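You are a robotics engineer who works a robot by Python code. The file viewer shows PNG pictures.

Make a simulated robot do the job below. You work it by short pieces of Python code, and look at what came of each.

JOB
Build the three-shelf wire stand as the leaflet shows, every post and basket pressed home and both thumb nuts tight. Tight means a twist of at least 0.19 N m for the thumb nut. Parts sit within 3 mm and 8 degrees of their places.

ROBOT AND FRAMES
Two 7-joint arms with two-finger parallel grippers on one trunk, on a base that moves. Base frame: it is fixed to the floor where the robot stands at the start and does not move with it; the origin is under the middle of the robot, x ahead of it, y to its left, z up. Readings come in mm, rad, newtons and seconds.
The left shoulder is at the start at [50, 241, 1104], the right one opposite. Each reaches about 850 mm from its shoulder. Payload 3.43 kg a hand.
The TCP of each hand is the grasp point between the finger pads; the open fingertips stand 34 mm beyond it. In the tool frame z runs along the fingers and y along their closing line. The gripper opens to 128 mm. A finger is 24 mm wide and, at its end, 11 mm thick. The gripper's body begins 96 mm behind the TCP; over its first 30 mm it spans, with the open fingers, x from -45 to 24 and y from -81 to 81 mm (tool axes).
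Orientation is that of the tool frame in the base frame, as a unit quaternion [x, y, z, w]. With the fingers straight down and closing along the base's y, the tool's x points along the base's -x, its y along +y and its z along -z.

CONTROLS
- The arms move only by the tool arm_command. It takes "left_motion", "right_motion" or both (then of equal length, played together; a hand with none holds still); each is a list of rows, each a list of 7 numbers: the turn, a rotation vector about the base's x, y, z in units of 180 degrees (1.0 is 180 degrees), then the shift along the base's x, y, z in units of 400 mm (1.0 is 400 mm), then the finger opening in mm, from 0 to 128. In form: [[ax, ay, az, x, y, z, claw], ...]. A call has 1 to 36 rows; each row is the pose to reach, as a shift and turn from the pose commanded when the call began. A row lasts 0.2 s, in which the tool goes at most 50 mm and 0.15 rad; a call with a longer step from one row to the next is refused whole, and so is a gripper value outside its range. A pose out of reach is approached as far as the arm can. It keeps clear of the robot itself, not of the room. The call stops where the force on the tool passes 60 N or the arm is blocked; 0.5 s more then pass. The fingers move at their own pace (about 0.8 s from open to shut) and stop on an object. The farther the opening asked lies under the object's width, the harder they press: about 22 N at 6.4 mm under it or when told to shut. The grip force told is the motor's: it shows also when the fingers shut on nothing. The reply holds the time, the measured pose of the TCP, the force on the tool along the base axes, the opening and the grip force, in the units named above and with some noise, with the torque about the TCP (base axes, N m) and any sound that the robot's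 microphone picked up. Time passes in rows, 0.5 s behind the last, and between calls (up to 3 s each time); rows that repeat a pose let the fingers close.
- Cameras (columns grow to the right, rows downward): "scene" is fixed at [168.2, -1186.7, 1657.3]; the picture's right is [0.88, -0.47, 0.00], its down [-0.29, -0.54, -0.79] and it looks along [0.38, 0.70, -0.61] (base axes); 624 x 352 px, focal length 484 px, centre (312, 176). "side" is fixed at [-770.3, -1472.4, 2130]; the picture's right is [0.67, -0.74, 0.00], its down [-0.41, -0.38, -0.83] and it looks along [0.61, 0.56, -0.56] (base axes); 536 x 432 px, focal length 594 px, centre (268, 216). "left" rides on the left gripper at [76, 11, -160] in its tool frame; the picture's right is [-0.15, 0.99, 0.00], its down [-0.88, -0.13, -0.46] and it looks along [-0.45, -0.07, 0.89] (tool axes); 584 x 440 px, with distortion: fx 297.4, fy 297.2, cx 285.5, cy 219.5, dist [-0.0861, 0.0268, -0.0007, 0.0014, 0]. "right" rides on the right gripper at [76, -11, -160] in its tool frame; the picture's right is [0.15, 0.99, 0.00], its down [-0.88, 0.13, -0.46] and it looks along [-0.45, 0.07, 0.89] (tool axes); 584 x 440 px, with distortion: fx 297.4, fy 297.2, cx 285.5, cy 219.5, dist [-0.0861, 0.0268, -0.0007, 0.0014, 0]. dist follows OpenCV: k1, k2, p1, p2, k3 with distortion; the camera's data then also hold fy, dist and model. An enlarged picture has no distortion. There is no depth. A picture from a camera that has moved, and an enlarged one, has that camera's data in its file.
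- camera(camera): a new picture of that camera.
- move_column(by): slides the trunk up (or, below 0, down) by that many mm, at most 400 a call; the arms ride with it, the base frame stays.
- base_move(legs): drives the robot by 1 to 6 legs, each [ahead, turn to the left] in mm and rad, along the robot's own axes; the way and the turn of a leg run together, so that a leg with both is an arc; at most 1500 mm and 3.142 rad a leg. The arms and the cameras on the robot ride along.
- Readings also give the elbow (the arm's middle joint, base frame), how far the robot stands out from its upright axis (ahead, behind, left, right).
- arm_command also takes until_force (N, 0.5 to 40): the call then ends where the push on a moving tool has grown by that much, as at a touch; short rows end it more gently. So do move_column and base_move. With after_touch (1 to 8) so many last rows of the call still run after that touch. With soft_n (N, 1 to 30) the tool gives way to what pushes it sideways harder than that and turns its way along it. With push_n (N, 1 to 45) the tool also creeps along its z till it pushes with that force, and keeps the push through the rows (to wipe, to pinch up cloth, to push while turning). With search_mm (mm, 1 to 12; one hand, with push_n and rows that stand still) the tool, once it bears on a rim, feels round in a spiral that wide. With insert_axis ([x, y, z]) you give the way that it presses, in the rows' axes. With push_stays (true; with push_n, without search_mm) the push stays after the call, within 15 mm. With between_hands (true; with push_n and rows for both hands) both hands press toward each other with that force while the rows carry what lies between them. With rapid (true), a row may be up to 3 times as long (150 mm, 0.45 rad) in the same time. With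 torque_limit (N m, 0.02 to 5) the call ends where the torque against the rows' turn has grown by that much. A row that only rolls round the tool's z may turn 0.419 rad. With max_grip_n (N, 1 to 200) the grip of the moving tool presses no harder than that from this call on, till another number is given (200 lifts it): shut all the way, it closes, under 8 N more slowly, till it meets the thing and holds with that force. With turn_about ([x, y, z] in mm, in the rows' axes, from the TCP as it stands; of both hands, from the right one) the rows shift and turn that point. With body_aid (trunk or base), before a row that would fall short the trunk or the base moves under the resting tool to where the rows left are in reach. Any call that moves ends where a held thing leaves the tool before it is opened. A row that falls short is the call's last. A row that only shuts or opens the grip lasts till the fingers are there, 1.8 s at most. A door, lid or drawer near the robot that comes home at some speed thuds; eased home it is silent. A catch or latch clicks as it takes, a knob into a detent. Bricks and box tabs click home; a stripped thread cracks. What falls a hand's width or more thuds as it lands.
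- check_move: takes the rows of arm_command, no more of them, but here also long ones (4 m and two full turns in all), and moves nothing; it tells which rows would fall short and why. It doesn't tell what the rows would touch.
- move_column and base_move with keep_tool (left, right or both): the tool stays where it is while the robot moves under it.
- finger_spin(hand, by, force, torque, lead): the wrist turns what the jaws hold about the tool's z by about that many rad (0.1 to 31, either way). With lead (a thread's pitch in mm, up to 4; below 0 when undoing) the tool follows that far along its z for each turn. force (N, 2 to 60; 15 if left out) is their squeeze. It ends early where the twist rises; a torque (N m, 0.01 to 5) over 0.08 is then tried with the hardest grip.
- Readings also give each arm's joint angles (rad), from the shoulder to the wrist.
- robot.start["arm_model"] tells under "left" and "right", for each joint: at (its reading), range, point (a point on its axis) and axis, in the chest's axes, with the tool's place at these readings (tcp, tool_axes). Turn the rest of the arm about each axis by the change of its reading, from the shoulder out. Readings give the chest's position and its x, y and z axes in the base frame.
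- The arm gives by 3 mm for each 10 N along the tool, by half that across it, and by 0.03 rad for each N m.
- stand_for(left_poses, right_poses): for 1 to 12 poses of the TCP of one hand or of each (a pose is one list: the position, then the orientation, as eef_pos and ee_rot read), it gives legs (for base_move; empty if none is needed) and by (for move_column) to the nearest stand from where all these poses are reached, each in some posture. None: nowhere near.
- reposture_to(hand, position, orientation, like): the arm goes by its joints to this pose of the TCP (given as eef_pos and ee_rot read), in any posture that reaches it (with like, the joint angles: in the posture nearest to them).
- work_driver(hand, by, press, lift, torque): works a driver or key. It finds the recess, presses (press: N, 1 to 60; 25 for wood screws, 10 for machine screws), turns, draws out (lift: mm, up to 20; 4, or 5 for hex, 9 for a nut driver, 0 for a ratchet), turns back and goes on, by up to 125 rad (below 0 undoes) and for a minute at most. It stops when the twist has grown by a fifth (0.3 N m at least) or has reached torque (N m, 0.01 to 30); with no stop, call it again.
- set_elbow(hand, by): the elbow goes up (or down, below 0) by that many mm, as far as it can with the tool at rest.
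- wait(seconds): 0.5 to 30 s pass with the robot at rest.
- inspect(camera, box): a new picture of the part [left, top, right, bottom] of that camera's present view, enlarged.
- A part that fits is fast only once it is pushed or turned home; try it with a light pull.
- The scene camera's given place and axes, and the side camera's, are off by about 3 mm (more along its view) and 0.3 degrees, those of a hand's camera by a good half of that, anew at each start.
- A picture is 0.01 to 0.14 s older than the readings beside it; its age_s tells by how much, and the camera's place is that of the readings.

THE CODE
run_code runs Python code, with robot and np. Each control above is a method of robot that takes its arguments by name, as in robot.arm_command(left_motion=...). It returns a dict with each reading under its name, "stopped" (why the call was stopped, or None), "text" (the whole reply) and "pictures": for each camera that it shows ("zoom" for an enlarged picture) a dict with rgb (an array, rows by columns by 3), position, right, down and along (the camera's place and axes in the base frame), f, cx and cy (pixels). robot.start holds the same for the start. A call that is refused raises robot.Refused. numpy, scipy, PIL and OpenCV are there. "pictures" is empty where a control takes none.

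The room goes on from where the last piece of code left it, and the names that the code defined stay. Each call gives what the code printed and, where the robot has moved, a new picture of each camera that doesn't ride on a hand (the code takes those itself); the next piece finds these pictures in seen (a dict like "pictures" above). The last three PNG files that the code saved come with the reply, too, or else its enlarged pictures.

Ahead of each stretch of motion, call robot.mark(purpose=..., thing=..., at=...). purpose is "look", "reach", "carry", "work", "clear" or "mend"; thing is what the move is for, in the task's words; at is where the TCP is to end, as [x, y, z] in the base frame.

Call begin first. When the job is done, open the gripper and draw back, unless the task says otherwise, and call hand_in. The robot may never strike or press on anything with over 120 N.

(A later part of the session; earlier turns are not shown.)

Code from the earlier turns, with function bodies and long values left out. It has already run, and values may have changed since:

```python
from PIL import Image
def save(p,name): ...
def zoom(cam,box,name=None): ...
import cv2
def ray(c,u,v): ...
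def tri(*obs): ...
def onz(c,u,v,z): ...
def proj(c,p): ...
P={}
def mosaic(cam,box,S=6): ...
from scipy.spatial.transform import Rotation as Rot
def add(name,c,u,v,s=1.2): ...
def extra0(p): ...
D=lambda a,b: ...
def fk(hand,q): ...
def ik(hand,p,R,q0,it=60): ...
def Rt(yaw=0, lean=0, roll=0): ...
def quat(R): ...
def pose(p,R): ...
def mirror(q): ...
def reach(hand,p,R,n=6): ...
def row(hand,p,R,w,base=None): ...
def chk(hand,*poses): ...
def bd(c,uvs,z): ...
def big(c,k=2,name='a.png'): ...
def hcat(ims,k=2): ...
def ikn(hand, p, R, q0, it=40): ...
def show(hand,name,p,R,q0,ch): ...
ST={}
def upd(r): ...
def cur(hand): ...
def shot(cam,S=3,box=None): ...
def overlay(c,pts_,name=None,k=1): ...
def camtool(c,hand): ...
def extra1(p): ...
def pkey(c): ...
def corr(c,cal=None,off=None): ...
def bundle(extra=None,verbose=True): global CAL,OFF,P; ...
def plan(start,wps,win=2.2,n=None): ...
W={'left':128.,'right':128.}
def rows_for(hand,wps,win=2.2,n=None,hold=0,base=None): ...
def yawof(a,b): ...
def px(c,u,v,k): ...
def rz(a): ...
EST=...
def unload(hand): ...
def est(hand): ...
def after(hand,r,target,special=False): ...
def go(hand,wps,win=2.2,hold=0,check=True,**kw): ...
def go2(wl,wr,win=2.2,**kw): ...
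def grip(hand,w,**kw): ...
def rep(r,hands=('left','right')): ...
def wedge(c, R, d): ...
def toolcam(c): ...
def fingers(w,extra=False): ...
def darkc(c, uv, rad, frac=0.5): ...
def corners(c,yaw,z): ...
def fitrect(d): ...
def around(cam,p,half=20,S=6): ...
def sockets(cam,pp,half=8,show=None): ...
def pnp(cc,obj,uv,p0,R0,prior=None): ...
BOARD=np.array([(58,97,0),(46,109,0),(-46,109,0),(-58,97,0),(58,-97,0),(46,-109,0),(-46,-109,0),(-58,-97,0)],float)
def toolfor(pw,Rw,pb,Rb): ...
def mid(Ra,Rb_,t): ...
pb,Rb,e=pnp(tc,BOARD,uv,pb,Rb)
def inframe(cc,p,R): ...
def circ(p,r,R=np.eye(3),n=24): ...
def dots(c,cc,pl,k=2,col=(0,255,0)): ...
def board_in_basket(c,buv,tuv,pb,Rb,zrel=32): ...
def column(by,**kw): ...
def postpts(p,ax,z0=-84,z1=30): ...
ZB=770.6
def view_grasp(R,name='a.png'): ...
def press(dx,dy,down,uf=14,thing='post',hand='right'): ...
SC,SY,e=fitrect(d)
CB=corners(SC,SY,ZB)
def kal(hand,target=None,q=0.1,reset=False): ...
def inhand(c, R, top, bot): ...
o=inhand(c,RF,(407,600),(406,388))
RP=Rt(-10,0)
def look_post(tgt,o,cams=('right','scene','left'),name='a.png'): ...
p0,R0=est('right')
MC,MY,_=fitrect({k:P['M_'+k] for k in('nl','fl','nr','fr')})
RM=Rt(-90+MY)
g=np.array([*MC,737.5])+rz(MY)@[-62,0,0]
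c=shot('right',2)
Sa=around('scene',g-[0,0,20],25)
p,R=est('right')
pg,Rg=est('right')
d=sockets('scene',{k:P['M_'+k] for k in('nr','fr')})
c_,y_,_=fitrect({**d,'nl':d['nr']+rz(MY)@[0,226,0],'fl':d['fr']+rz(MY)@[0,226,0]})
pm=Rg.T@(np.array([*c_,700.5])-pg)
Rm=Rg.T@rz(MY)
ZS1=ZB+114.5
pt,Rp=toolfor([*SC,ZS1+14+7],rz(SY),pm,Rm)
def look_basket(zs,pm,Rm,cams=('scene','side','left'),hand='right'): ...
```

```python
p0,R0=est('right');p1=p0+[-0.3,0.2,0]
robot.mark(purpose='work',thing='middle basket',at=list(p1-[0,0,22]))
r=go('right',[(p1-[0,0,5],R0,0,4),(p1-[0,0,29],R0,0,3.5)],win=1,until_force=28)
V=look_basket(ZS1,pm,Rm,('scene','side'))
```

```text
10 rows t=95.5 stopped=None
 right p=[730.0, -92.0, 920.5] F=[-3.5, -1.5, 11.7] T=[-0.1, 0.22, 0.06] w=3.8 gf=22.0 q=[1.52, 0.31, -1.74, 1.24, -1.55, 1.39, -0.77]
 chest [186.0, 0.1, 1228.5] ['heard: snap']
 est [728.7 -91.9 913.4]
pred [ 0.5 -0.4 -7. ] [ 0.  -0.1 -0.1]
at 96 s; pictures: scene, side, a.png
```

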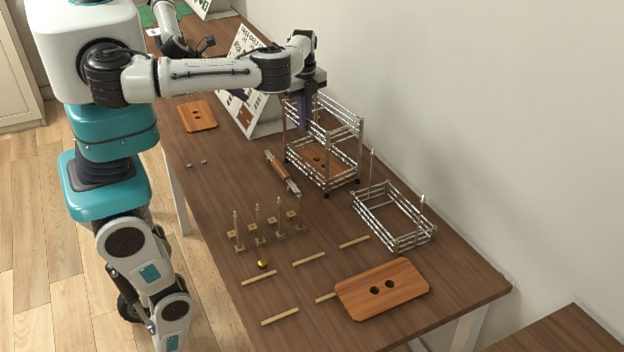

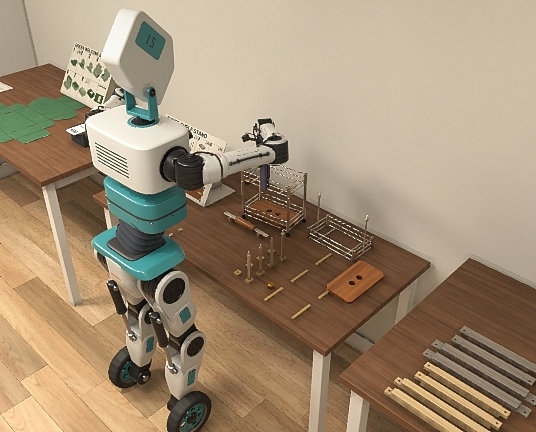

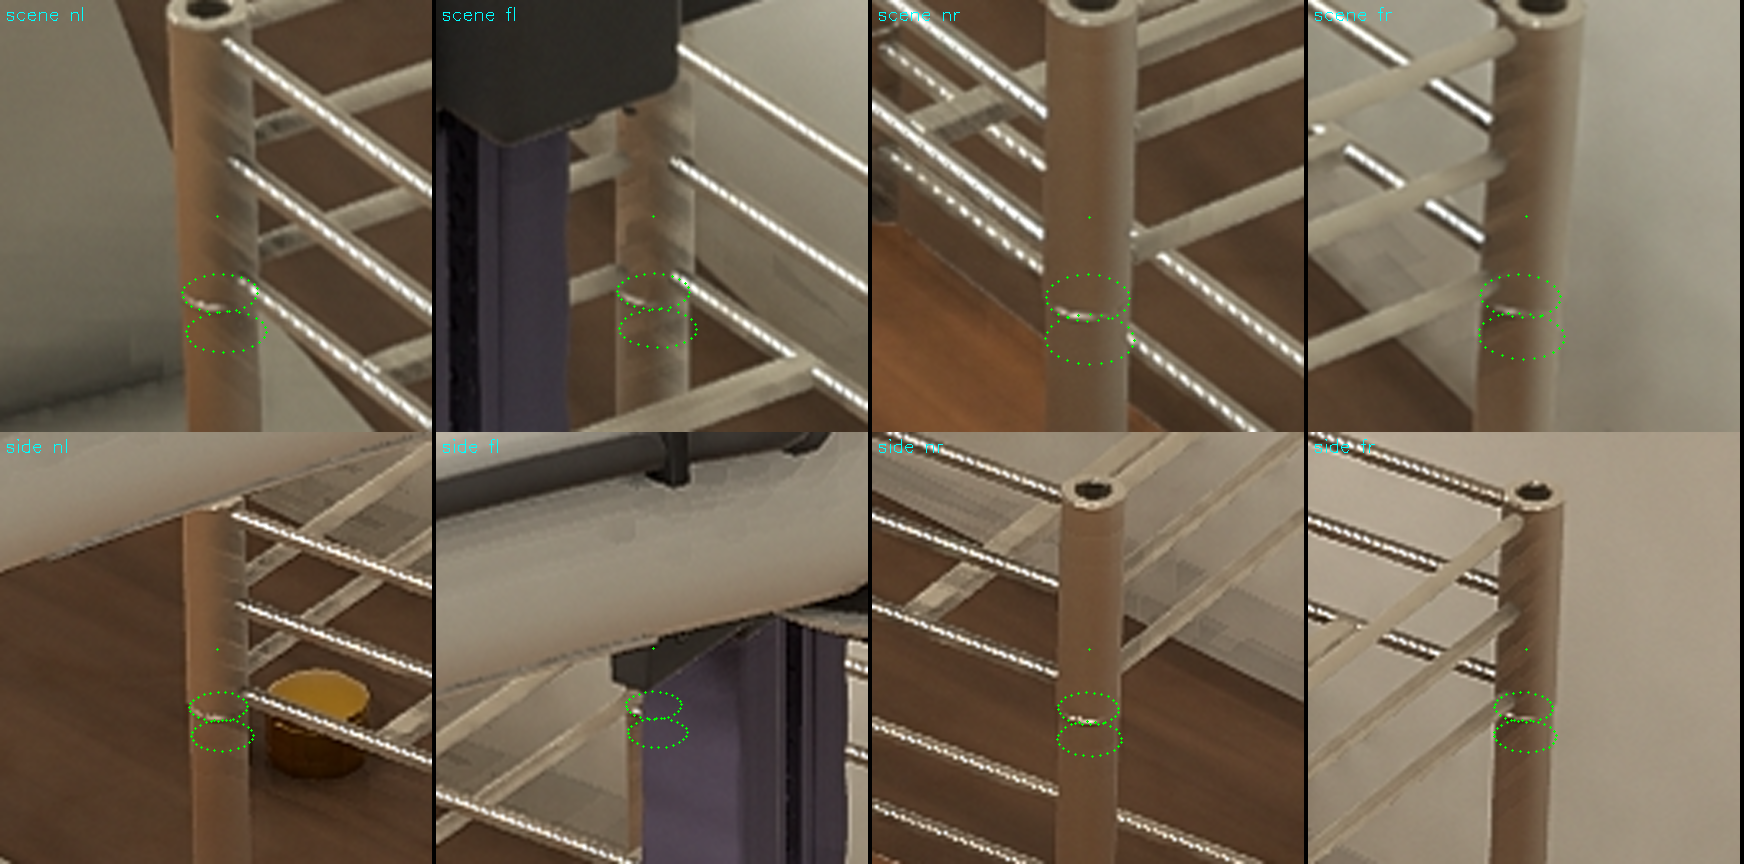

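```python
def joints(zs,cams=('scene',),name='a.png',half=6):
    rows=[]
    for cam in cams:
        ims=[]
        for n,p in corners(SC,SY,zs).items():
            c=around(cam,p,half if cam in('scene','side') else 14,6);im=cv2.resize(c['rgb'],(432,432),interpolation=cv2.INTER_CUBIC);cv2.putText(im,cam+' '+n,(5,20),0,0.6,(0,255,255),1);ims.append(im)
        rows.append(hcat(ims,1))
    Image.fromarray(np.vstack(rows)).save(name)
joints(ZS1,('scene','left','right'))
print(r['text'])
```

```text
time: 95.5
left_eef_pos: [609.8, 140.6, 936.0]
left_ee_rot: [0.923, -0.036, 0.382, 0.014]
left_wrist_force: [0.5, -0.3, 0.2]
left_torque: [0.03, 0.01, 0.0]
left_gripper_width: 32.3
left_gripper_force: 0.0
left_joint angles: [1.431, 0.757, -1.983, 2.4, -2.813, 1.443, 1.805]
left_elbow: [470.4, 442.2, 1184.3]
right_eef_pos: [730.0, -92.0, 920.5]
right_ee_rot: [0.661, 0.75, 0.001, 0.0]
right_wrist_force: [-3.5, -1.5, 11.7]
right_torque: [-0.1, 0.22, 0.06]
right_gripper_width: 3.8
right_gripper_force: 22.0
right_joint angles: [1.524, 0.309, -1.735, 1.236, -1.553, 1.388, -0.766]
right_elbow: [538.8, -316.9, 1213.2]
right joints allow a turn about the tool's z of: [3.665, -2.094]
trunk travel left (down, up): [-400.0, 1.0]
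robot x, y, heading: [183.2, -0.8, 0.003]
stands out: [610.0, 280.0, 509.0, 384.0]
chest position: [186.0, 0.1, 1228.5]
chest axes: [[1.0, -0.0001, 0.0013], [0.0001, 1.0, 0.0001], [-0.0013, -0.0001, 1.0]]
heard: snap
at 96 s; pictures: a.png
```

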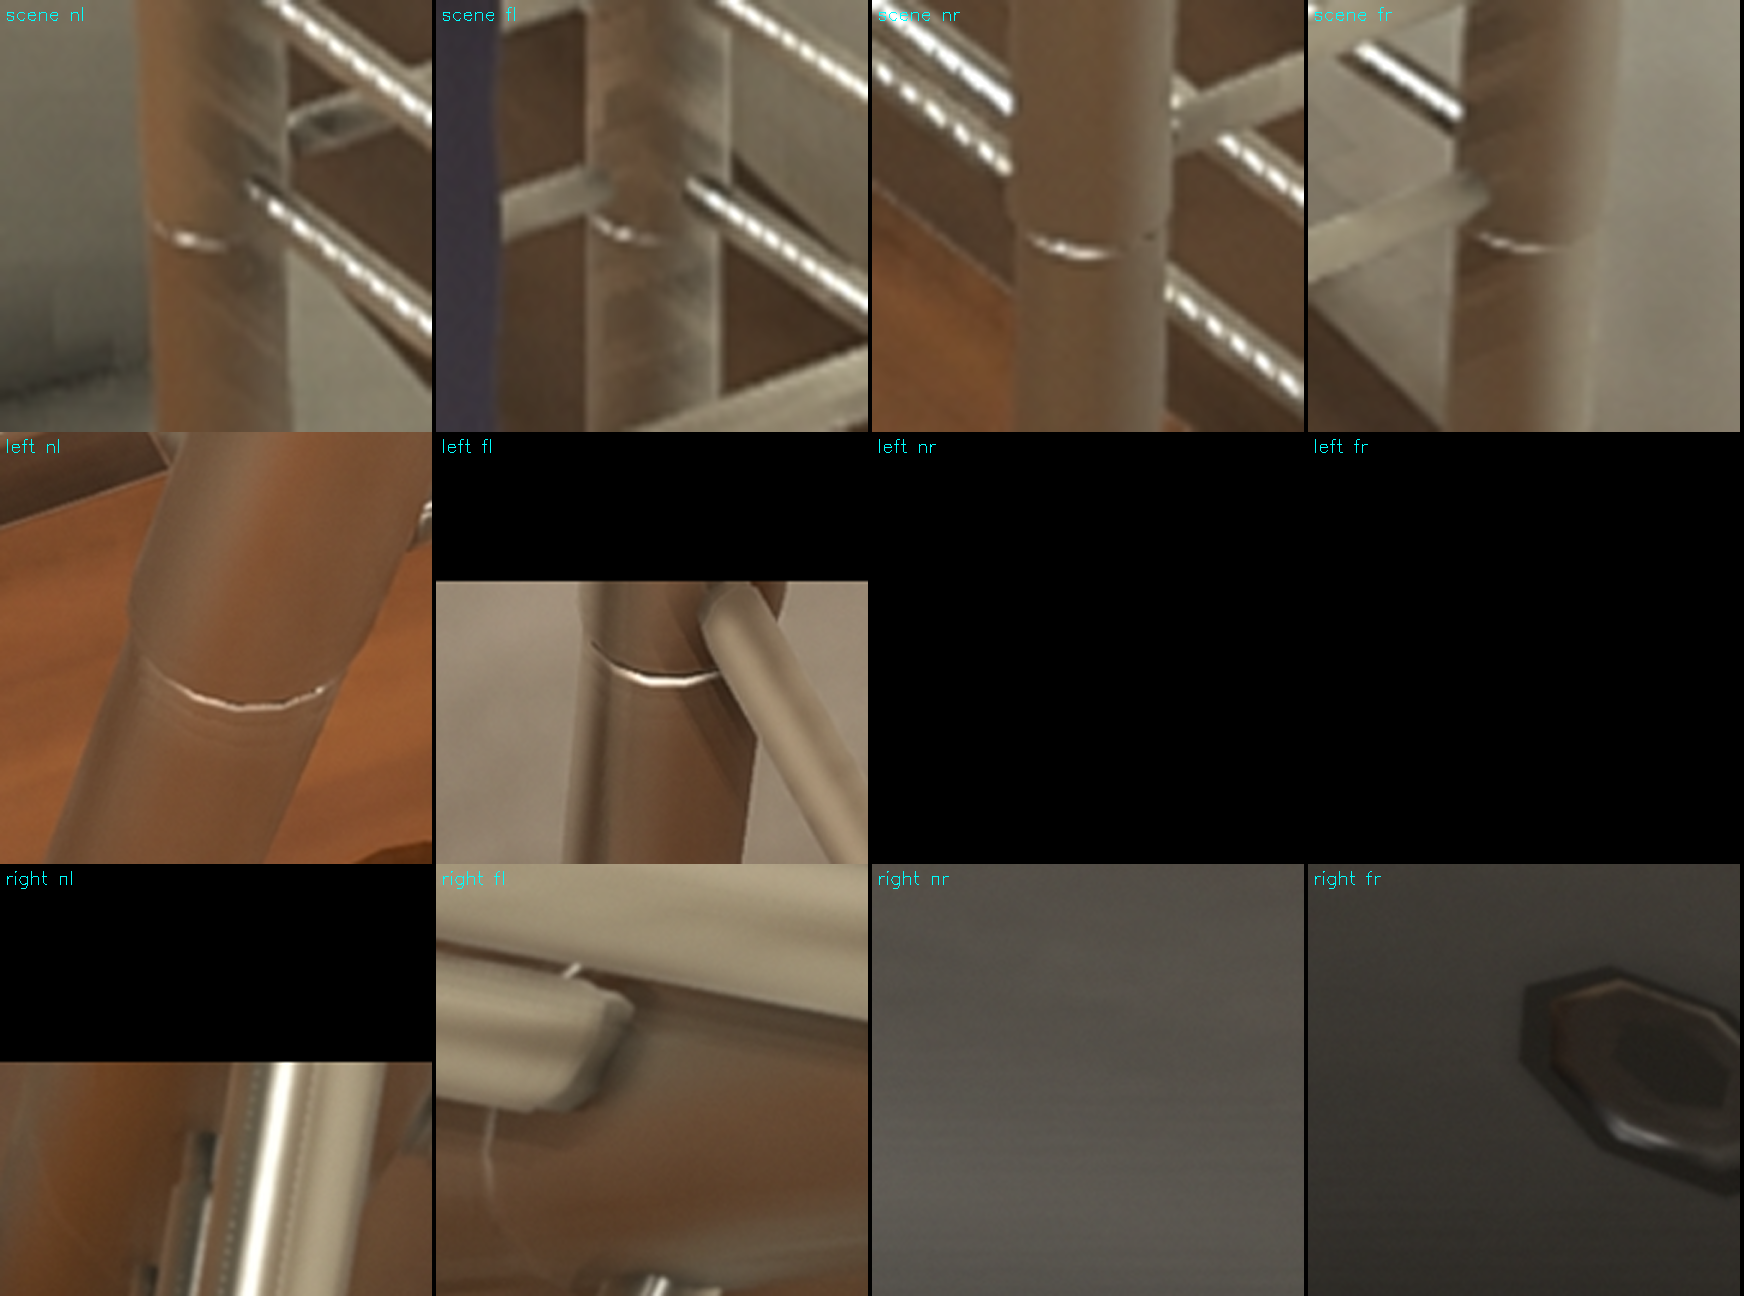

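```python
def test(hand,wps,base=None):
    b=base or est(hand)
    rows=rows_for(hand,wps,base=est(hand));t=robot.check_move(**{hand+'_motion':rows})['text'];print(len(rows),t[:330]);return 'every row' in t
cB=(P['B1']+P['B2'])/2;yB=yawof('B1','B2')
for ln in(45,40,36):
    RBb=Rt(90+yB,-ln);gB=wedge(cB,RBb,7.5)
    test('left',[([590,300,860],RBb,33,45),(gB+[0,0,50],RBb,33,45),(gB,RBb,33,20)])
    test('left',[([600,160,800],RBb,33,45),([560,330,790],RBb,33,45),(gB+[0,0,40],RBb,33,45),(gB,RBb,33,20)])
ch=np.array([186,0,1228.])
q=np.array(ST['left_joint angles'])
RBb=Rt(90+yB,-45);gB=wedge(cB,RBb,7.5)
np.set_printoptions(precision=2)
for s in(q,[0.5,1.2,-1,2,-1.5,0.8,0],[0.2,1.0,-0.5,2,-1.0,0.5,-0.5],[0,0.8,0,2,0,0.5,0]): show('left','B',gB,RBb,s,ch)
np.set_printoptions(precision=1)
```

```text
13 left hand would fall short: row 2, 3, 4, 5, 6, 7, 8, 9, 10, 11, 12, 13 (row 2: joint 3, 5 at its end (1 is at the shoulder); short by 7.0 mm and 0.0 rad; another posture of the arm reaches the last pose; with body_aid the robot looks for a place from which the rows are in reach)
14 left hand would fall short: row 3, 4, 5, 6, 7, 8, 9, 10, 11, 12, 13, 14 (row 3: joint 3, 5 at its end (1 is at the shoulder); short by 44.0 mm and 0.017 rad; another posture of the arm reaches the last pose; with body_aid the robot looks for a place from which the rows are in reach)
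13 left hand would fall short: row 3, 4, 5, 6, 7, 8, 9, 10, 11, 12, 13 (row 3: joint 3, 5 at its end (1 is at the shoulder); short by 42.0 mm and 0.017 rad; another posture of the arm reaches the last pose; with body_aid the robot looks for a place from which the rows are in reach)
14 left hand would fall short: row 3, 4, 5, 6, 7, 8, 9, 10, 11, 12, 13, 14 (row 3: joint 3, 5 at its end (1 is at the shoulder); short by 23.0 mm and 0.017 rad; another posture of the arm reaches the last pose; with body_aid the robot looks for a place from which the rows are in reach)
13 every row is in reach
14 left hand would fall short: row 4, 5, 6, 7, 8, 9, 10, 11, 12, 13, 14 (row 4: joint 3, 5 at its end (1 is at the shoulder); short by 30.0 mm and 0.017 rad; another posture of the arm reaches the last pose; with body_aid the robot looks for a place from which the rows are in reach)
B [ 1.58  1.71 -2.52  1.89 -2.81  0.11  1.06] 72.1 elbow [ 205.  550. 1211.]
B [ 0.1   1.44 -1.28  1.8  -1.01 -0.48 -0.75] 0 elbow [ 247.  546. 1171.]
B [-0.03  1.44 -1.14  1.8  -1.   -0.46 -0.77] 0 elbow [ 243.  546. 1169.]
B [-0.65  0.44  0.39  1.8  -2.12  0.6  -0.6 ] 0 elbow [ 83. 381. 996.]
at 96 s; pictures: scene, side
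```

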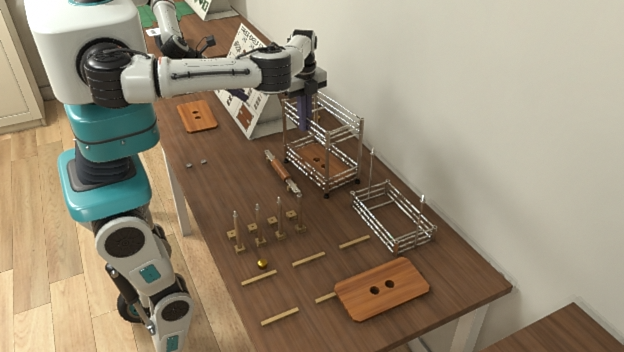

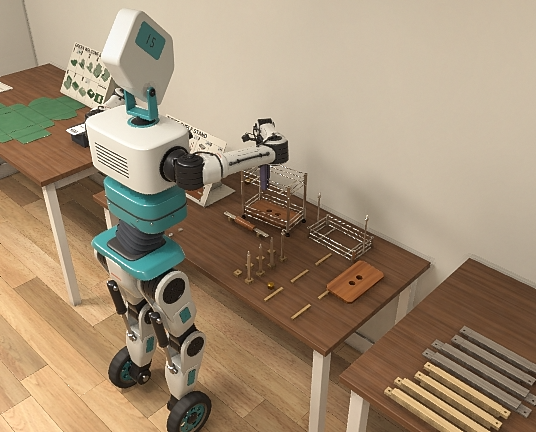

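```python
def trip(hand,poses):
    rows=[row(hand,p,R,33,est(hand)) for p,R in poses]
    t=robot.check_move(**{hand+'_motion':rows})['text'];return t.replace('hand would fall short','FS')[:140]
ZM=ZS1+50
for ln in(45,42,39):
  for ym in(175,150,125):
    RBb=Rt(90+yB,-ln);gB=wedge(cB,RBb,7.5);Rp_=Rt(187,-ln);pt_=wedge([*SC,ZM+25],Rp_,7.5)
    print(ln,ym,trip('left',[([570,300,860],Rt(ym,-ln)),(gB+[0,0,50],RBb),(gB,RBb),(gB+[0,0,60],RBb),([570,280,900],Rt(ym,-ln)),([640,50,1000],Rt((ym+187)/2,-ln)),(pt_+[0,0,20],Rp_),(pt_-[0,0,58],Rp_)]))
```

```text
45 175 left FS: row 1, 2, 3, 4, 5, 6, 7, 8 (row 1: joint 3, 5 at its end (1 is at the shoulder); short by 148.0 mm and 0.017 rad; the last pose is 
45 150 left FS: row 1, 2, 3, 4, 5, 6, 7, 8 (row 1: joint 3, 5 at its end (1 is at the shoulder); short by 159.0 mm and 0.384 rad; the last pose is 
45 125 left FS: row 1, 2, 7, 8 (row 1: joint 5 at its end (1 is at the shoulder); short by 168.0 mm and 0.82 rad; the last pose is in reach with th
42 175 left FS: row 1, 2, 3, 4, 5, 6, 7, 8 (row 1: joint 3, 5 at its end (1 is at the shoulder); short by 145.0 mm and 0.035 rad; the last pose is 
42 150 left FS: row 1, 2, 3, 4, 7, 8 (row 1: joint 5 at its end (1 is at the shoulder); short by 158.0 mm and 0.384 rad; the last pose is in reach 
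42 125 left FS: row 1, 2, 3, 4, 5, 7, 8 (row 1: joint 5 at its end (1 is at the shoulder); short by 166.0 mm and 0.82 rad; the last pose is in reac
39 175 left FS: row 1, 2, 3, 4, 7, 8 (row 1: joint 3, 5 at its end (1 is at the shoulder); short by 137.0 mm and 0.07 rad; the last pose is in reac
39 150 left FS: row 1, 2, 7, 8 (row 1: joint 5 at its end (1 is at the shoulder); short by 155.0 mm and 0.401 rad; the last pose is in reach with t
39 125 left FS: row 1, 2, 3, 4, 7, 8 (row 1: joint 5 at its end (1 is at the shoulder); short by 164.0 mm and 0.803 rad; the last pose is in reach
at 96 s; pictures: scene, side
```

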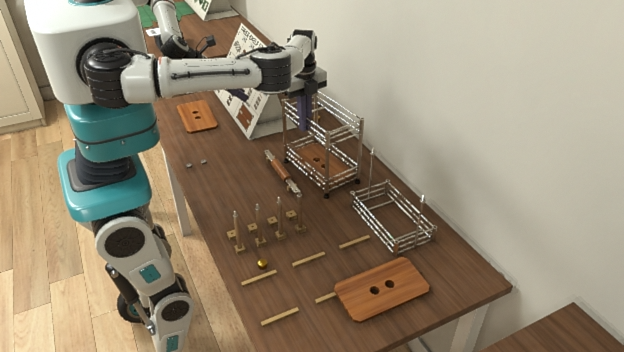

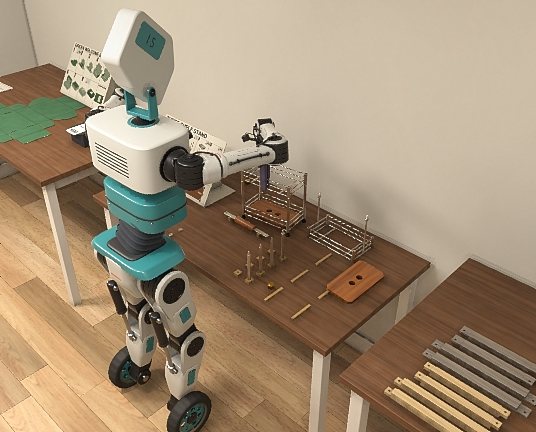

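```python
robot.mark(purpose='clear',thing='middle basket',at=[729,-92,990])
grip('right',24)
p0,R0=est('right')
g=np.array([*P['p8'][:2],800.]);RF=Rt(0,30)
robot.mark(purpose='reach',thing='post 5',at=list(g))
go('right',[(p0+[0,0,72],R0,26,30),(g+[0,20,130],Rt(-15,25),34,45),(g+[-15,0,50],RF,34,30),(g,RF,30,20)])
c8=view_grasp(RF)
q0=np.array(ST['left_joint angles']);RBb=Rt(90+yB,-45);gB=wedge(cB,RBb,7.5)
q1,e=ikn('left',gB+[0,0,70]-ch,RBb,[0.1,1.44,-1.28,1.8,-1.01,-0.48,-0.75]);print(q1)
for t in np.linspace(0,1,9):
    p,R,Js=fk('left',q0+(q1-q0)*t);print(np.round(p+ch),np.round(R[:,2],2),np.round(Js[3][0]+ch))
for ln in(45,40):
  for lm in(0,15,25):
    RBb=Rt(90+yB,-ln);gB=wedge(cB,RBb,7.5);Rp_=Rt(187,-ln);pt_=wedge([*SC,ZM+25],Rp_,7.5)
    print(ln,lm,trip('left',[([560,200,880],Rt(170,-lm-10)),([480,380,830],Rt(175,-lm)),(gB+[0,0,50],RBb),(gB,RBb),(gB+[0,0,60],RBb),([580,280,900],Rt(175,-ln)),([640,50,1000],Rt(183,-ln)),(pt_+[0,0,20],Rp_),(pt_-[0,0,58],Rp_)]))
```

```text
t=97.2 stopped=None
 right p=[730.0, -92.1, 920.7] F=[0.0, 0.3, 0.0] T=[0.03, -0.01, 0.01] w=23.9 gf=0.0 q=[1.52, 0.31, -1.74, 1.24, -1.55, 1.39, -0.76]
 chest [185.6, 0.2, 1227.0] ['left_mean force: [-0.06, -0.01, -0.18]', 'right_mean force: [0.0, 0.52, -1.2]']
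20 rows t=101.5 stopped=None
 right p=[607.0, -295.0, 795.5] F=[0.4, 0.7, -0.1] T=[0.04, -0.01, 0.01] w=30.0 gf=0.1 q=[1.33, 1.11, -2.15, 2.08, -2.79, 0.88, -1.55]
 chest [186.6, -0.6, 1226.1] []
 est [ 607.  -295.2  797.8]
[ 0.1  1.7 -1.3  2.  -0.9 -0.5 -0.8]
[610. 141. 937.] [ 0.7 -0.1 -0.7] [ 470.  441. 1188.]
[550. 139. 868.] [ 0.4 -0.2 -0.9] [ 439.  466. 1159.]
[492. 129. 833.] [ 0.1 -0.3 -0.9] [ 402.  488. 1140.]
[456. 119. 823.] [ 0.  -0.5 -0.9] [ 364.  508. 1132.]
[451. 123. 826.] [ 0.  -0.7 -0.7] [ 326.  524. 1136.]
[472. 155. 825.] [ 0.2 -0.7 -0.7] [ 292.  537. 1150.]
[502. 221. 817.] [ 0.4 -0.6 -0.7] [ 266.  545. 1173.]
[523. 323. 806.] [ 0.6 -0.4 -0.7] [ 248.  551. 1202.]
[524. 447. 807.] [ 0.7 -0.1 -0.7] [ 241.  552. 1236.]
45 0 left FS: row 3, 4, 5, 6, 7, 8 (row 3: joint 5 at its end (1 is at the shoulder); short by 27.0 mm and 0.227 rad; another posture of the arm 
45 15 left FS: row 3, 4, 5, 6, 7, 8 (row 3: joint 3, 5 at its end (1 is at the shoulder); short by 40.0 mm and 0.244 rad; another posture of the a
45 25 left FS: row 3, 4, 5, 6, 7, 8 (row 3: joint 3, 5 at its end (1 is at the shoulder); short by 56.0 mm and 0.227 rad; another posture of the a
40 0 left FS: row 3, 4, 5, 6, 7 (row 3: joint 3, 5 at its end (1 is at the shoulder); short by 16.0 mm and 0.122 rad; another posture of the arm 
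40 15 left FS: row 3, 4, 5, 6, 7 (row 3: joint 3, 5 at its end (1 is at the shoulder); short by 25.0 mm and 0.122 rad; another posture of the arm 
40 25 left FS: row 3, 4, 5, 6, 7 (row 3: joint 3, 5 at its end (1 is at the shoulder); short by 43.0 mm and 0.122 rad; another posture of the arm
at 102 s; pictures: scene, side, a.png
```

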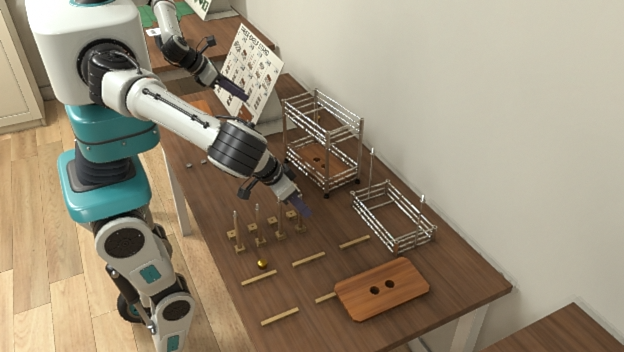

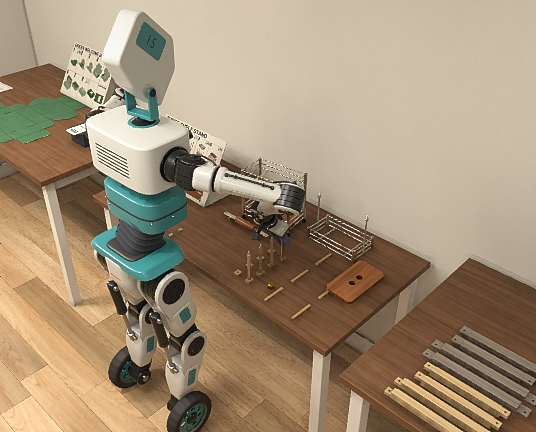

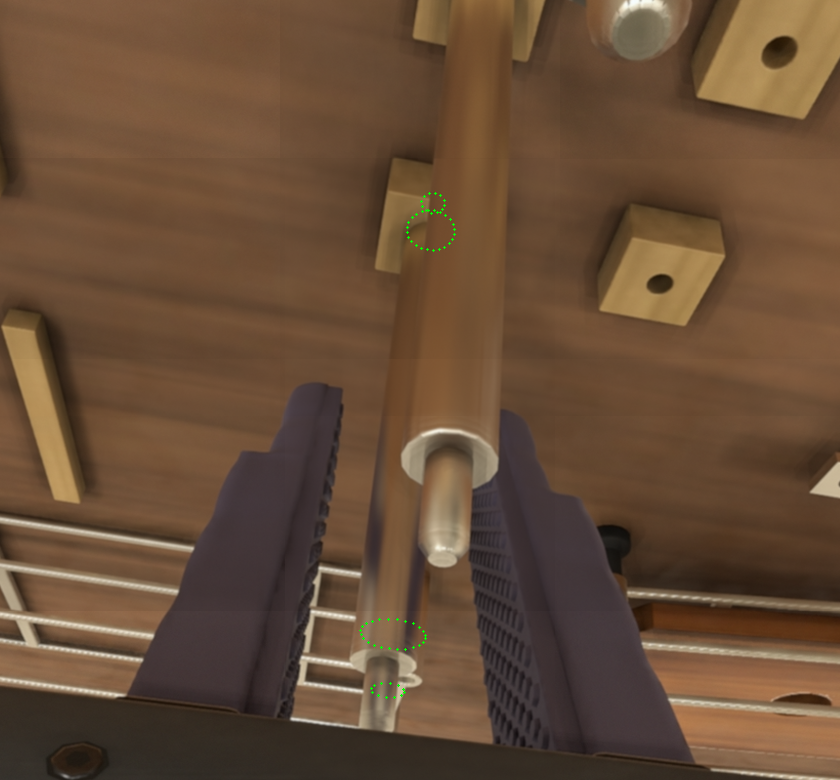

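```python
kal('right',reset=True)
def release(hand,w):
    r=robot.arm_command(**{hand+'_motion':[[0,0,0,0,0,0,w]]});W[hand]=w;rep(r,(hand,));kal(hand,reset=True);return r
RBb=Rt(90+yB,-45);gB=wedge(cB,RBb,7.5)
q=q1.copy()
np.set_printoptions(precision=2)
for p,R in[(gB,RBb),(gB+[0,0,60],RBb),([580,280,900],Rt(175,-45)),([640,50,1000],Rt(183,-45)),([774,-87,1000],Rt(187,-45)),([774,-87,925],Rt(187,-45))]: q=show('left','',p,R,q,ch)
np.set_printoptions(precision=1)
robot.mark(purpose='reach',thing='second board',at=list(gB))
r=rep(robot.reposture_to(hand='left',position=[float(v) for v in gB+[0,0,75]],orientation=quat(RBb),like=[float(v) for v in q1]),('left',))
EST['left']=[gB+[0,0,75],RBb,0.5,4e-6];kal('left')
L8=shot('left',3,[0,0,584,330]);overlay(L8,P,'a.png')
```

```text
[ 0.07  1.44 -1.26  1.8  -1.   -0.47 -0.75] 0 elbow [ 246.  546. 1170.]
 [ 0.1   1.63 -1.25  1.99 -0.89 -0.48 -0.8 ] 0 elbow [ 242.  552. 1227.]
 [ 0.34  1.38 -1.04  2.45  0.09 -0.99 -1.78] 0 elbow [ 271.  542. 1160.]
 [ 1.75  0.3  -1.95  2.19  0.79 -1.54 -1.08] 0 elbow [ 534.  316. 1273.]
 [ 1.46 -0.12 -1.64  1.28  0.7  -1.48 -1.54] 0 elbow [ 539.  184. 1194.]
 [ 1.23 -0.14 -1.58  1.19  0.46 -1.43 -1.58] 0 elbow [ 523.  179. 1126.]
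t=105.1 stopped=None
 left p=[524.6, 447.4, 811.8] F=[0.6, 0.2, 0.6] T=[0.01, -0.01, 0.03] w=32.3 gf=0.0 q=[0.14, 1.66, -1.28, 2.03, -0.89, -0.47, -0.79]
 chest [186.2, 0.3, 1229.5] []
at 105 s; pictures: scene, side, a.png
```

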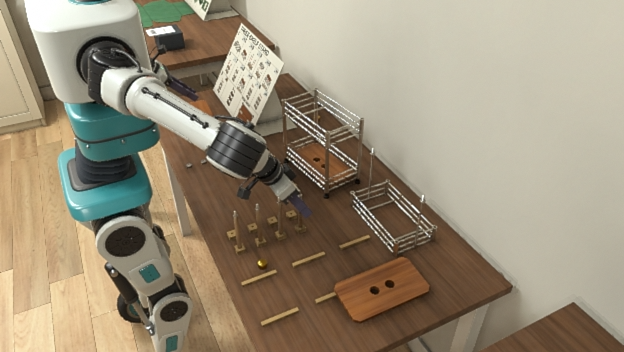

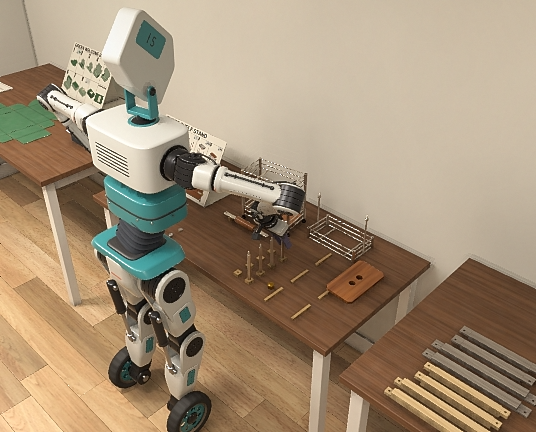

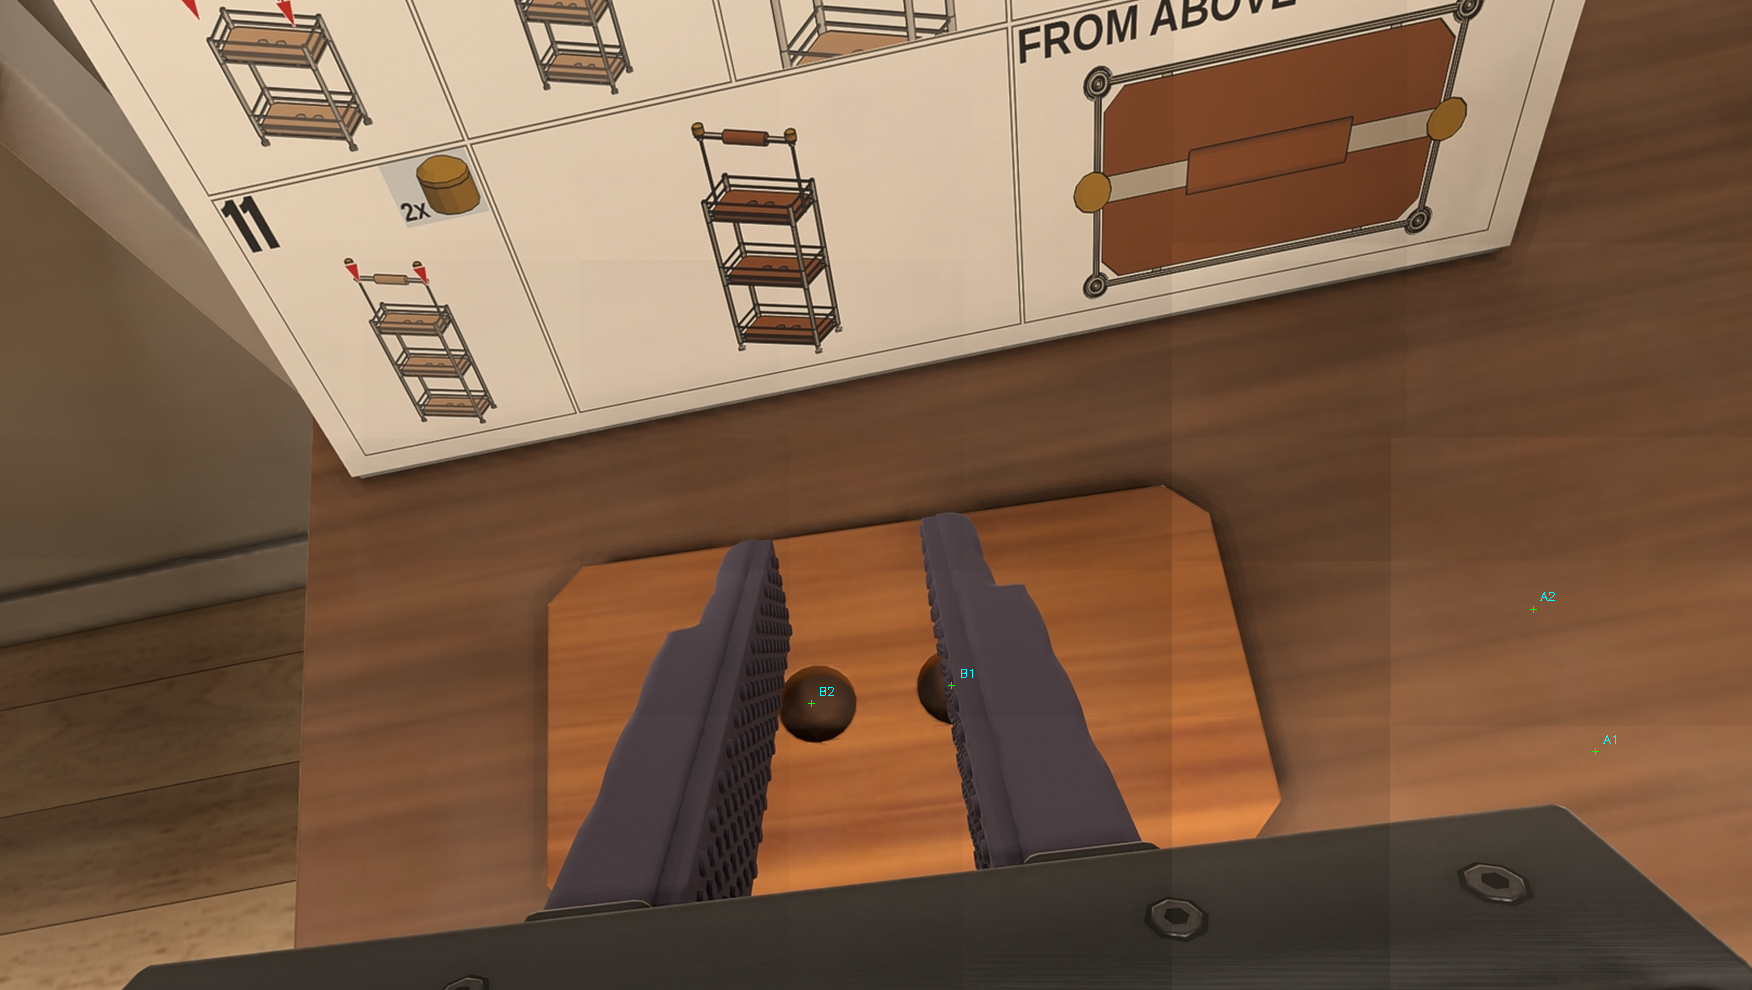

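```python
def board_fit(c,hand,cuv,huv,pw0,Rw0,prior=np.array([9,9,1.0,.004,.004,.05])):
    p,R=est(hand);cc=inframe(toolcam(c),-R.T@p,R.T)
    obj=list(BOARD[list(cuv)])+[np.array([0,22.*s,0]) for s in huv];uv=list(cuv.values())+list(huv.values())
    pw,Rw,e=pnp(cc,obj,uv,np.array(pw0,float),Rw0,prior=prior/1.0);print('board',pw,np.degrees(Rot.from_matrix(Rw).as_euler('ZYX')),e);return pw,Rw
pw,Rw=board_fit(L8,'left',{0:(583,566),1:(548,603),2:(547,886),4:(1164,485),5:(1209,512),6:(1281,799)},{1:(818,704)},cB,rz(yB-90))
yw=np.degrees(Rot.from_matrix(Rw).as_euler('ZYX')[0])
RBb=Rt(180+yw,-45);gB=wedge(pw,RBb,8.0);print(gB)
Rp_=Rt(187,-45);pt_=wedge([*SC,ZM+25],Rp_,7.5)
print(trip('left',[(gB,RBb),(gB+[0,0,60],RBb),([600,280,900],Rt(178,-45)),([650,50,1000],Rt(183,-45)),(pt_+[0,0,20],Rp_),(pt_-[0,0,58],Rp_)]))
go('left',[(gB+[0,0,14],RBb,33,22),(gB,RBb,33,7)],win=1.6)
grip('left',0)
L9=shot('left',3,[0,0,584,330]);save(L9,'a.png')
```

```text
board [539.9 444.  712.1] [-4.9 -0.1  0.1] 0.9836400192458541
[524.4 445.3 736.6]
every row is in reach
7 rows t=106.8 stopped=None
 left p=[524.3, 445.2, 736.1] F=[0.2, -0.9, 0.5] T=[-0.02, 0.03, -0.03] w=32.3 gf=0.1 q=[0.11, 1.44, -1.3, 1.8, -0.99, -0.48, -0.76]
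 chest [186.2, 0.3, 1229.5] []
 est [524.3 445.3 736.4]
t=107.8 stopped=None
 left p=[524.2, 445.3, 736.1] F=[-0.3, -0.3, -0.5] T=[-0.07, -0.04, -0.03] w=18.5 gf=21.6 q=[0.11, 1.44, -1.3, 1.8, -0.99, -0.48, -0.76]
 chest [186.2, 0.3, 1229.5] ['left_mean force: [0.2, 0.18, -0.01]', 'right_mean force: [0.01, 0.07, -0.1]']
at 108 s; pictures: scene, side, a.png
```

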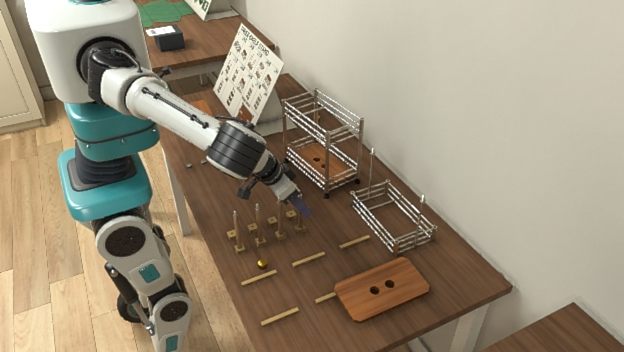

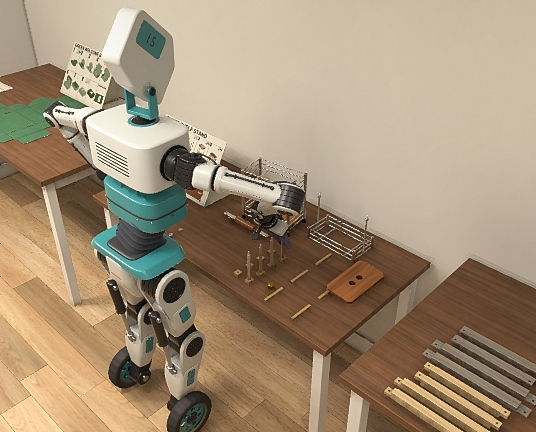

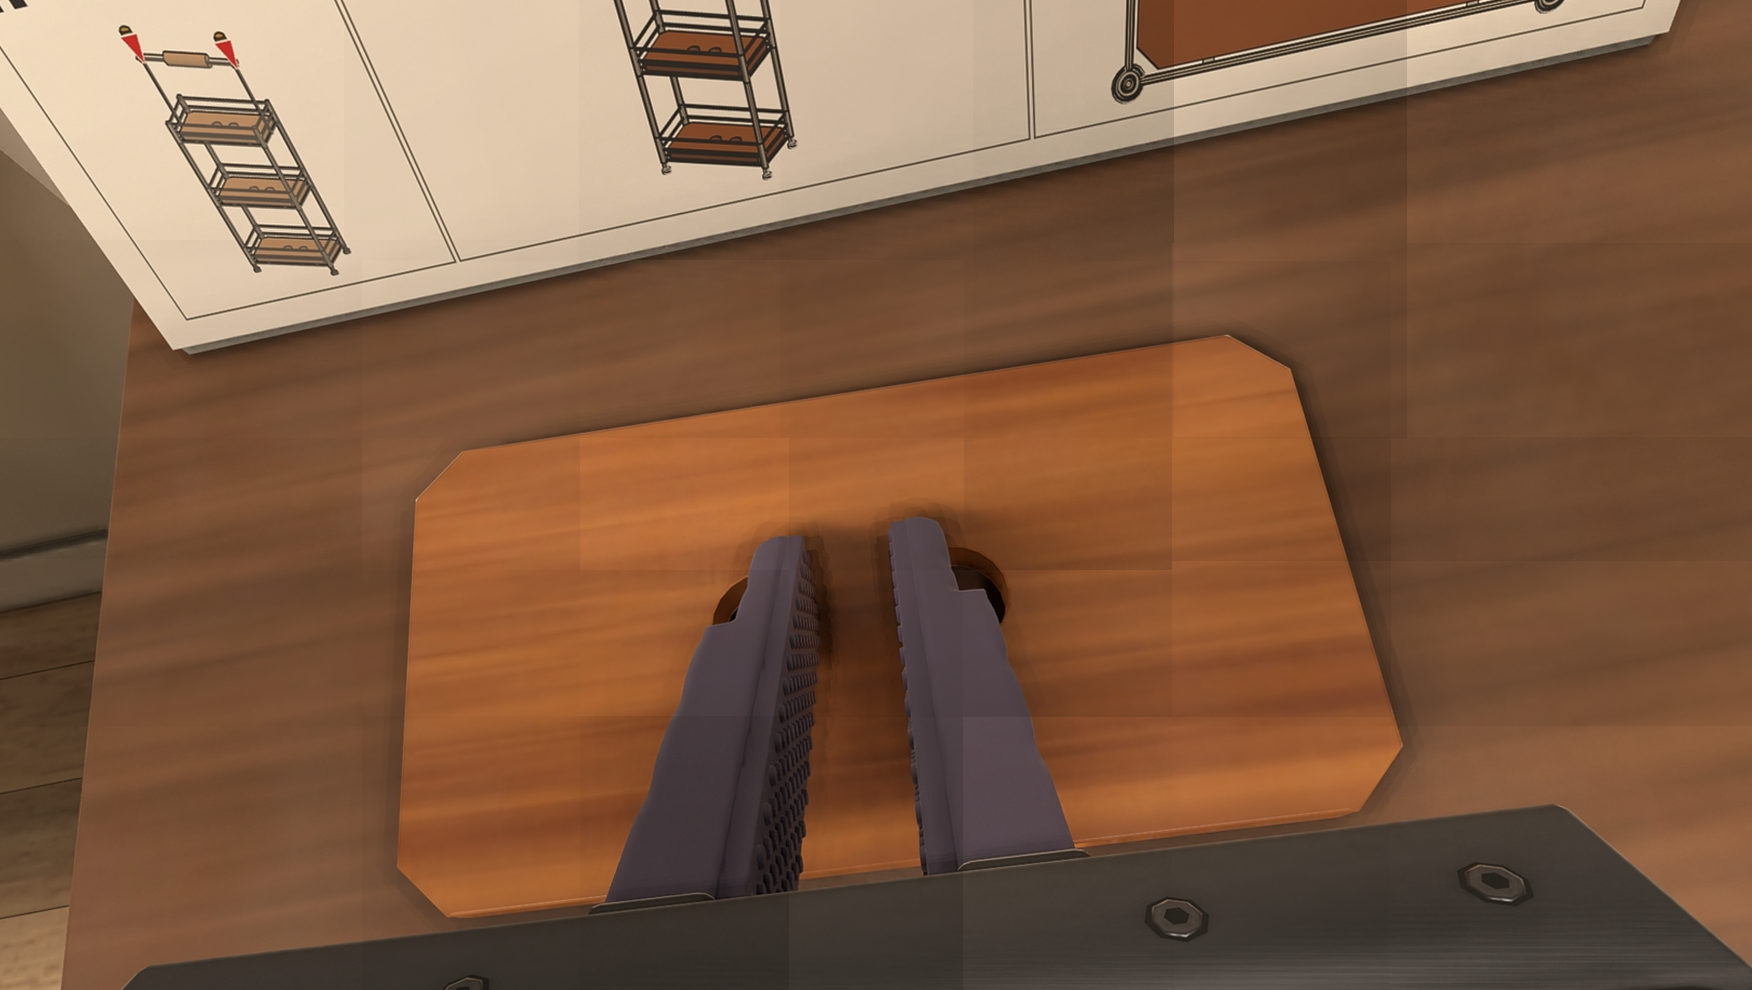

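```python
pb,Rb,e=pnp(toolcam(L9),BOARD,[(461,451),(416,499),(398,867),(447,916),(1227,335),(1290,368),(1402,745),(1359,809)],pb,Rb);print(pb,e)
d=sockets('scene',corners(SC,SY,ZM));d2=sockets('side',corners(SC,SY,ZM));print(d,d2,fitrect(d),fitrect(d2))
SC,SY,_=fitrect(d)
pt,Rp=toolfor([*SC,ZM+25],rz(SY),pb,Rb);print(pt)
p0,R0=est('left')
robot.mark(purpose='carry',thing='second board',at=list(pt-[0,0,58]))
go('left',[(p0+[0,0,14],R0,0,8),(p0+[5,-5,60],R0,0,28),([600,280,900],mid(R0,Rp,0.3),0,33),([630,120,1003],mid(R0,Rp,0.6),0,33),(pt+[0,0,22],Rp,0,32),(pt,Rp,0,14)],win=2.6)
def board_view(hand,pb,Rb,zrel=-24.5,name='a.png'):
    ims=[];cs=[]
    c0=robot.camera(camera=hand)['pictures'][hand];c0['cam']=hand;b0=inframe(toolcam(c0),pb,Rb)
    for n,p in corners((0,0),0,zrel).items():
        u,v=proj(b0,p*[0.97,0.97,1]);c=mosaic(hand,[u-18,v-18,u+18,v+18],6);b_=inframe(toolcam(c),pb,Rb)
        im=dots(c,b_,circ(p,6.4)+list(BOARD),2);cv2.putText(im,n,(5,20),0,0.6,(0,255,255),1);ims.append(im)
        print(n,'px/mm X',(proj(b_,p+[1,0,0])-proj(b_,p))*2,'Y',(proj(b_,p+[0,1,0])-proj(b_,p))*2,'Z',(proj(b_,p+[0,0,1])-proj(b_,p))*2)
    Image.fromarray(hcat(ims,1)).save(name)
board_view('left',pb,Rb)
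pw=est('left')[0]+est('left')[1]@pb;Rw=est('left')[1]@Rb
Sa=around('scene',np.array([*SC,ZM+10]),50)
ov={'b%d'%i:pw+Rw@b for i,b in enumerate(BOARD)};ov.update(corners(SC,SY,ZM));overlay(Sa,ov,'b.png',2)
```

```text
[-6.3  0.6 28.4] 1.161539084844435
{'nl': array([715. ,  22.1, 935.1]), 'fl': array([838.5,  37.6, 935.1]), 'nr': array([ 743.1, -202.8,  935.1]), 'fr': array([ 866.6, -187.3,  935.1])} {'nl': array([715.7,  21.9, 935.1]), 'fl': array([839.1,  37.2, 935.1]), 'nr': array([ 747. , -209.8,  935.1]), 'fr': array([ 867.2, -187.6,  935.1])} (array([790.8, -82.6]), np.float64(7.115683775132276), np.float64(0.3898155489853252)) (array([792.3, -84.6]), np.float64(7.714610621738892), np.float64(4.928743291426031))
[775.4 -83.8 984.8]
28 rows t=113.9 stopped=None
 left p=[775.5, -84.6, 985.2] F=[0.8, 0.3, -1.7] T=[0.02, 0.0, 0.03] w=18.5 gf=21.4 q=[1.07, -0.17, -1.18, 1.27, 0.17, -1.62, -1.88]
 chest [185.9, 0.2, 1226.0] []
 est [775.4 -84.2 985. ]
nl px/mm X [  0.6 -17.1] Y [-15.7   1.8] Z [-9.   0.2]
fl px/mm X [  0.4 -12.4] Y [-13.4   2. ] Z [-7.4 -6.6]
nr px/mm X [ -5.  -17.6] Y [-18.    2.1] Z [ 8.2 -1.9]
fr px/mm X [ -3.6 -12.6] Y [-15.1   2.3] Z [ 4.9 -8.9]
at 114 s; pictures: scene, side, a.png, b.png
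```

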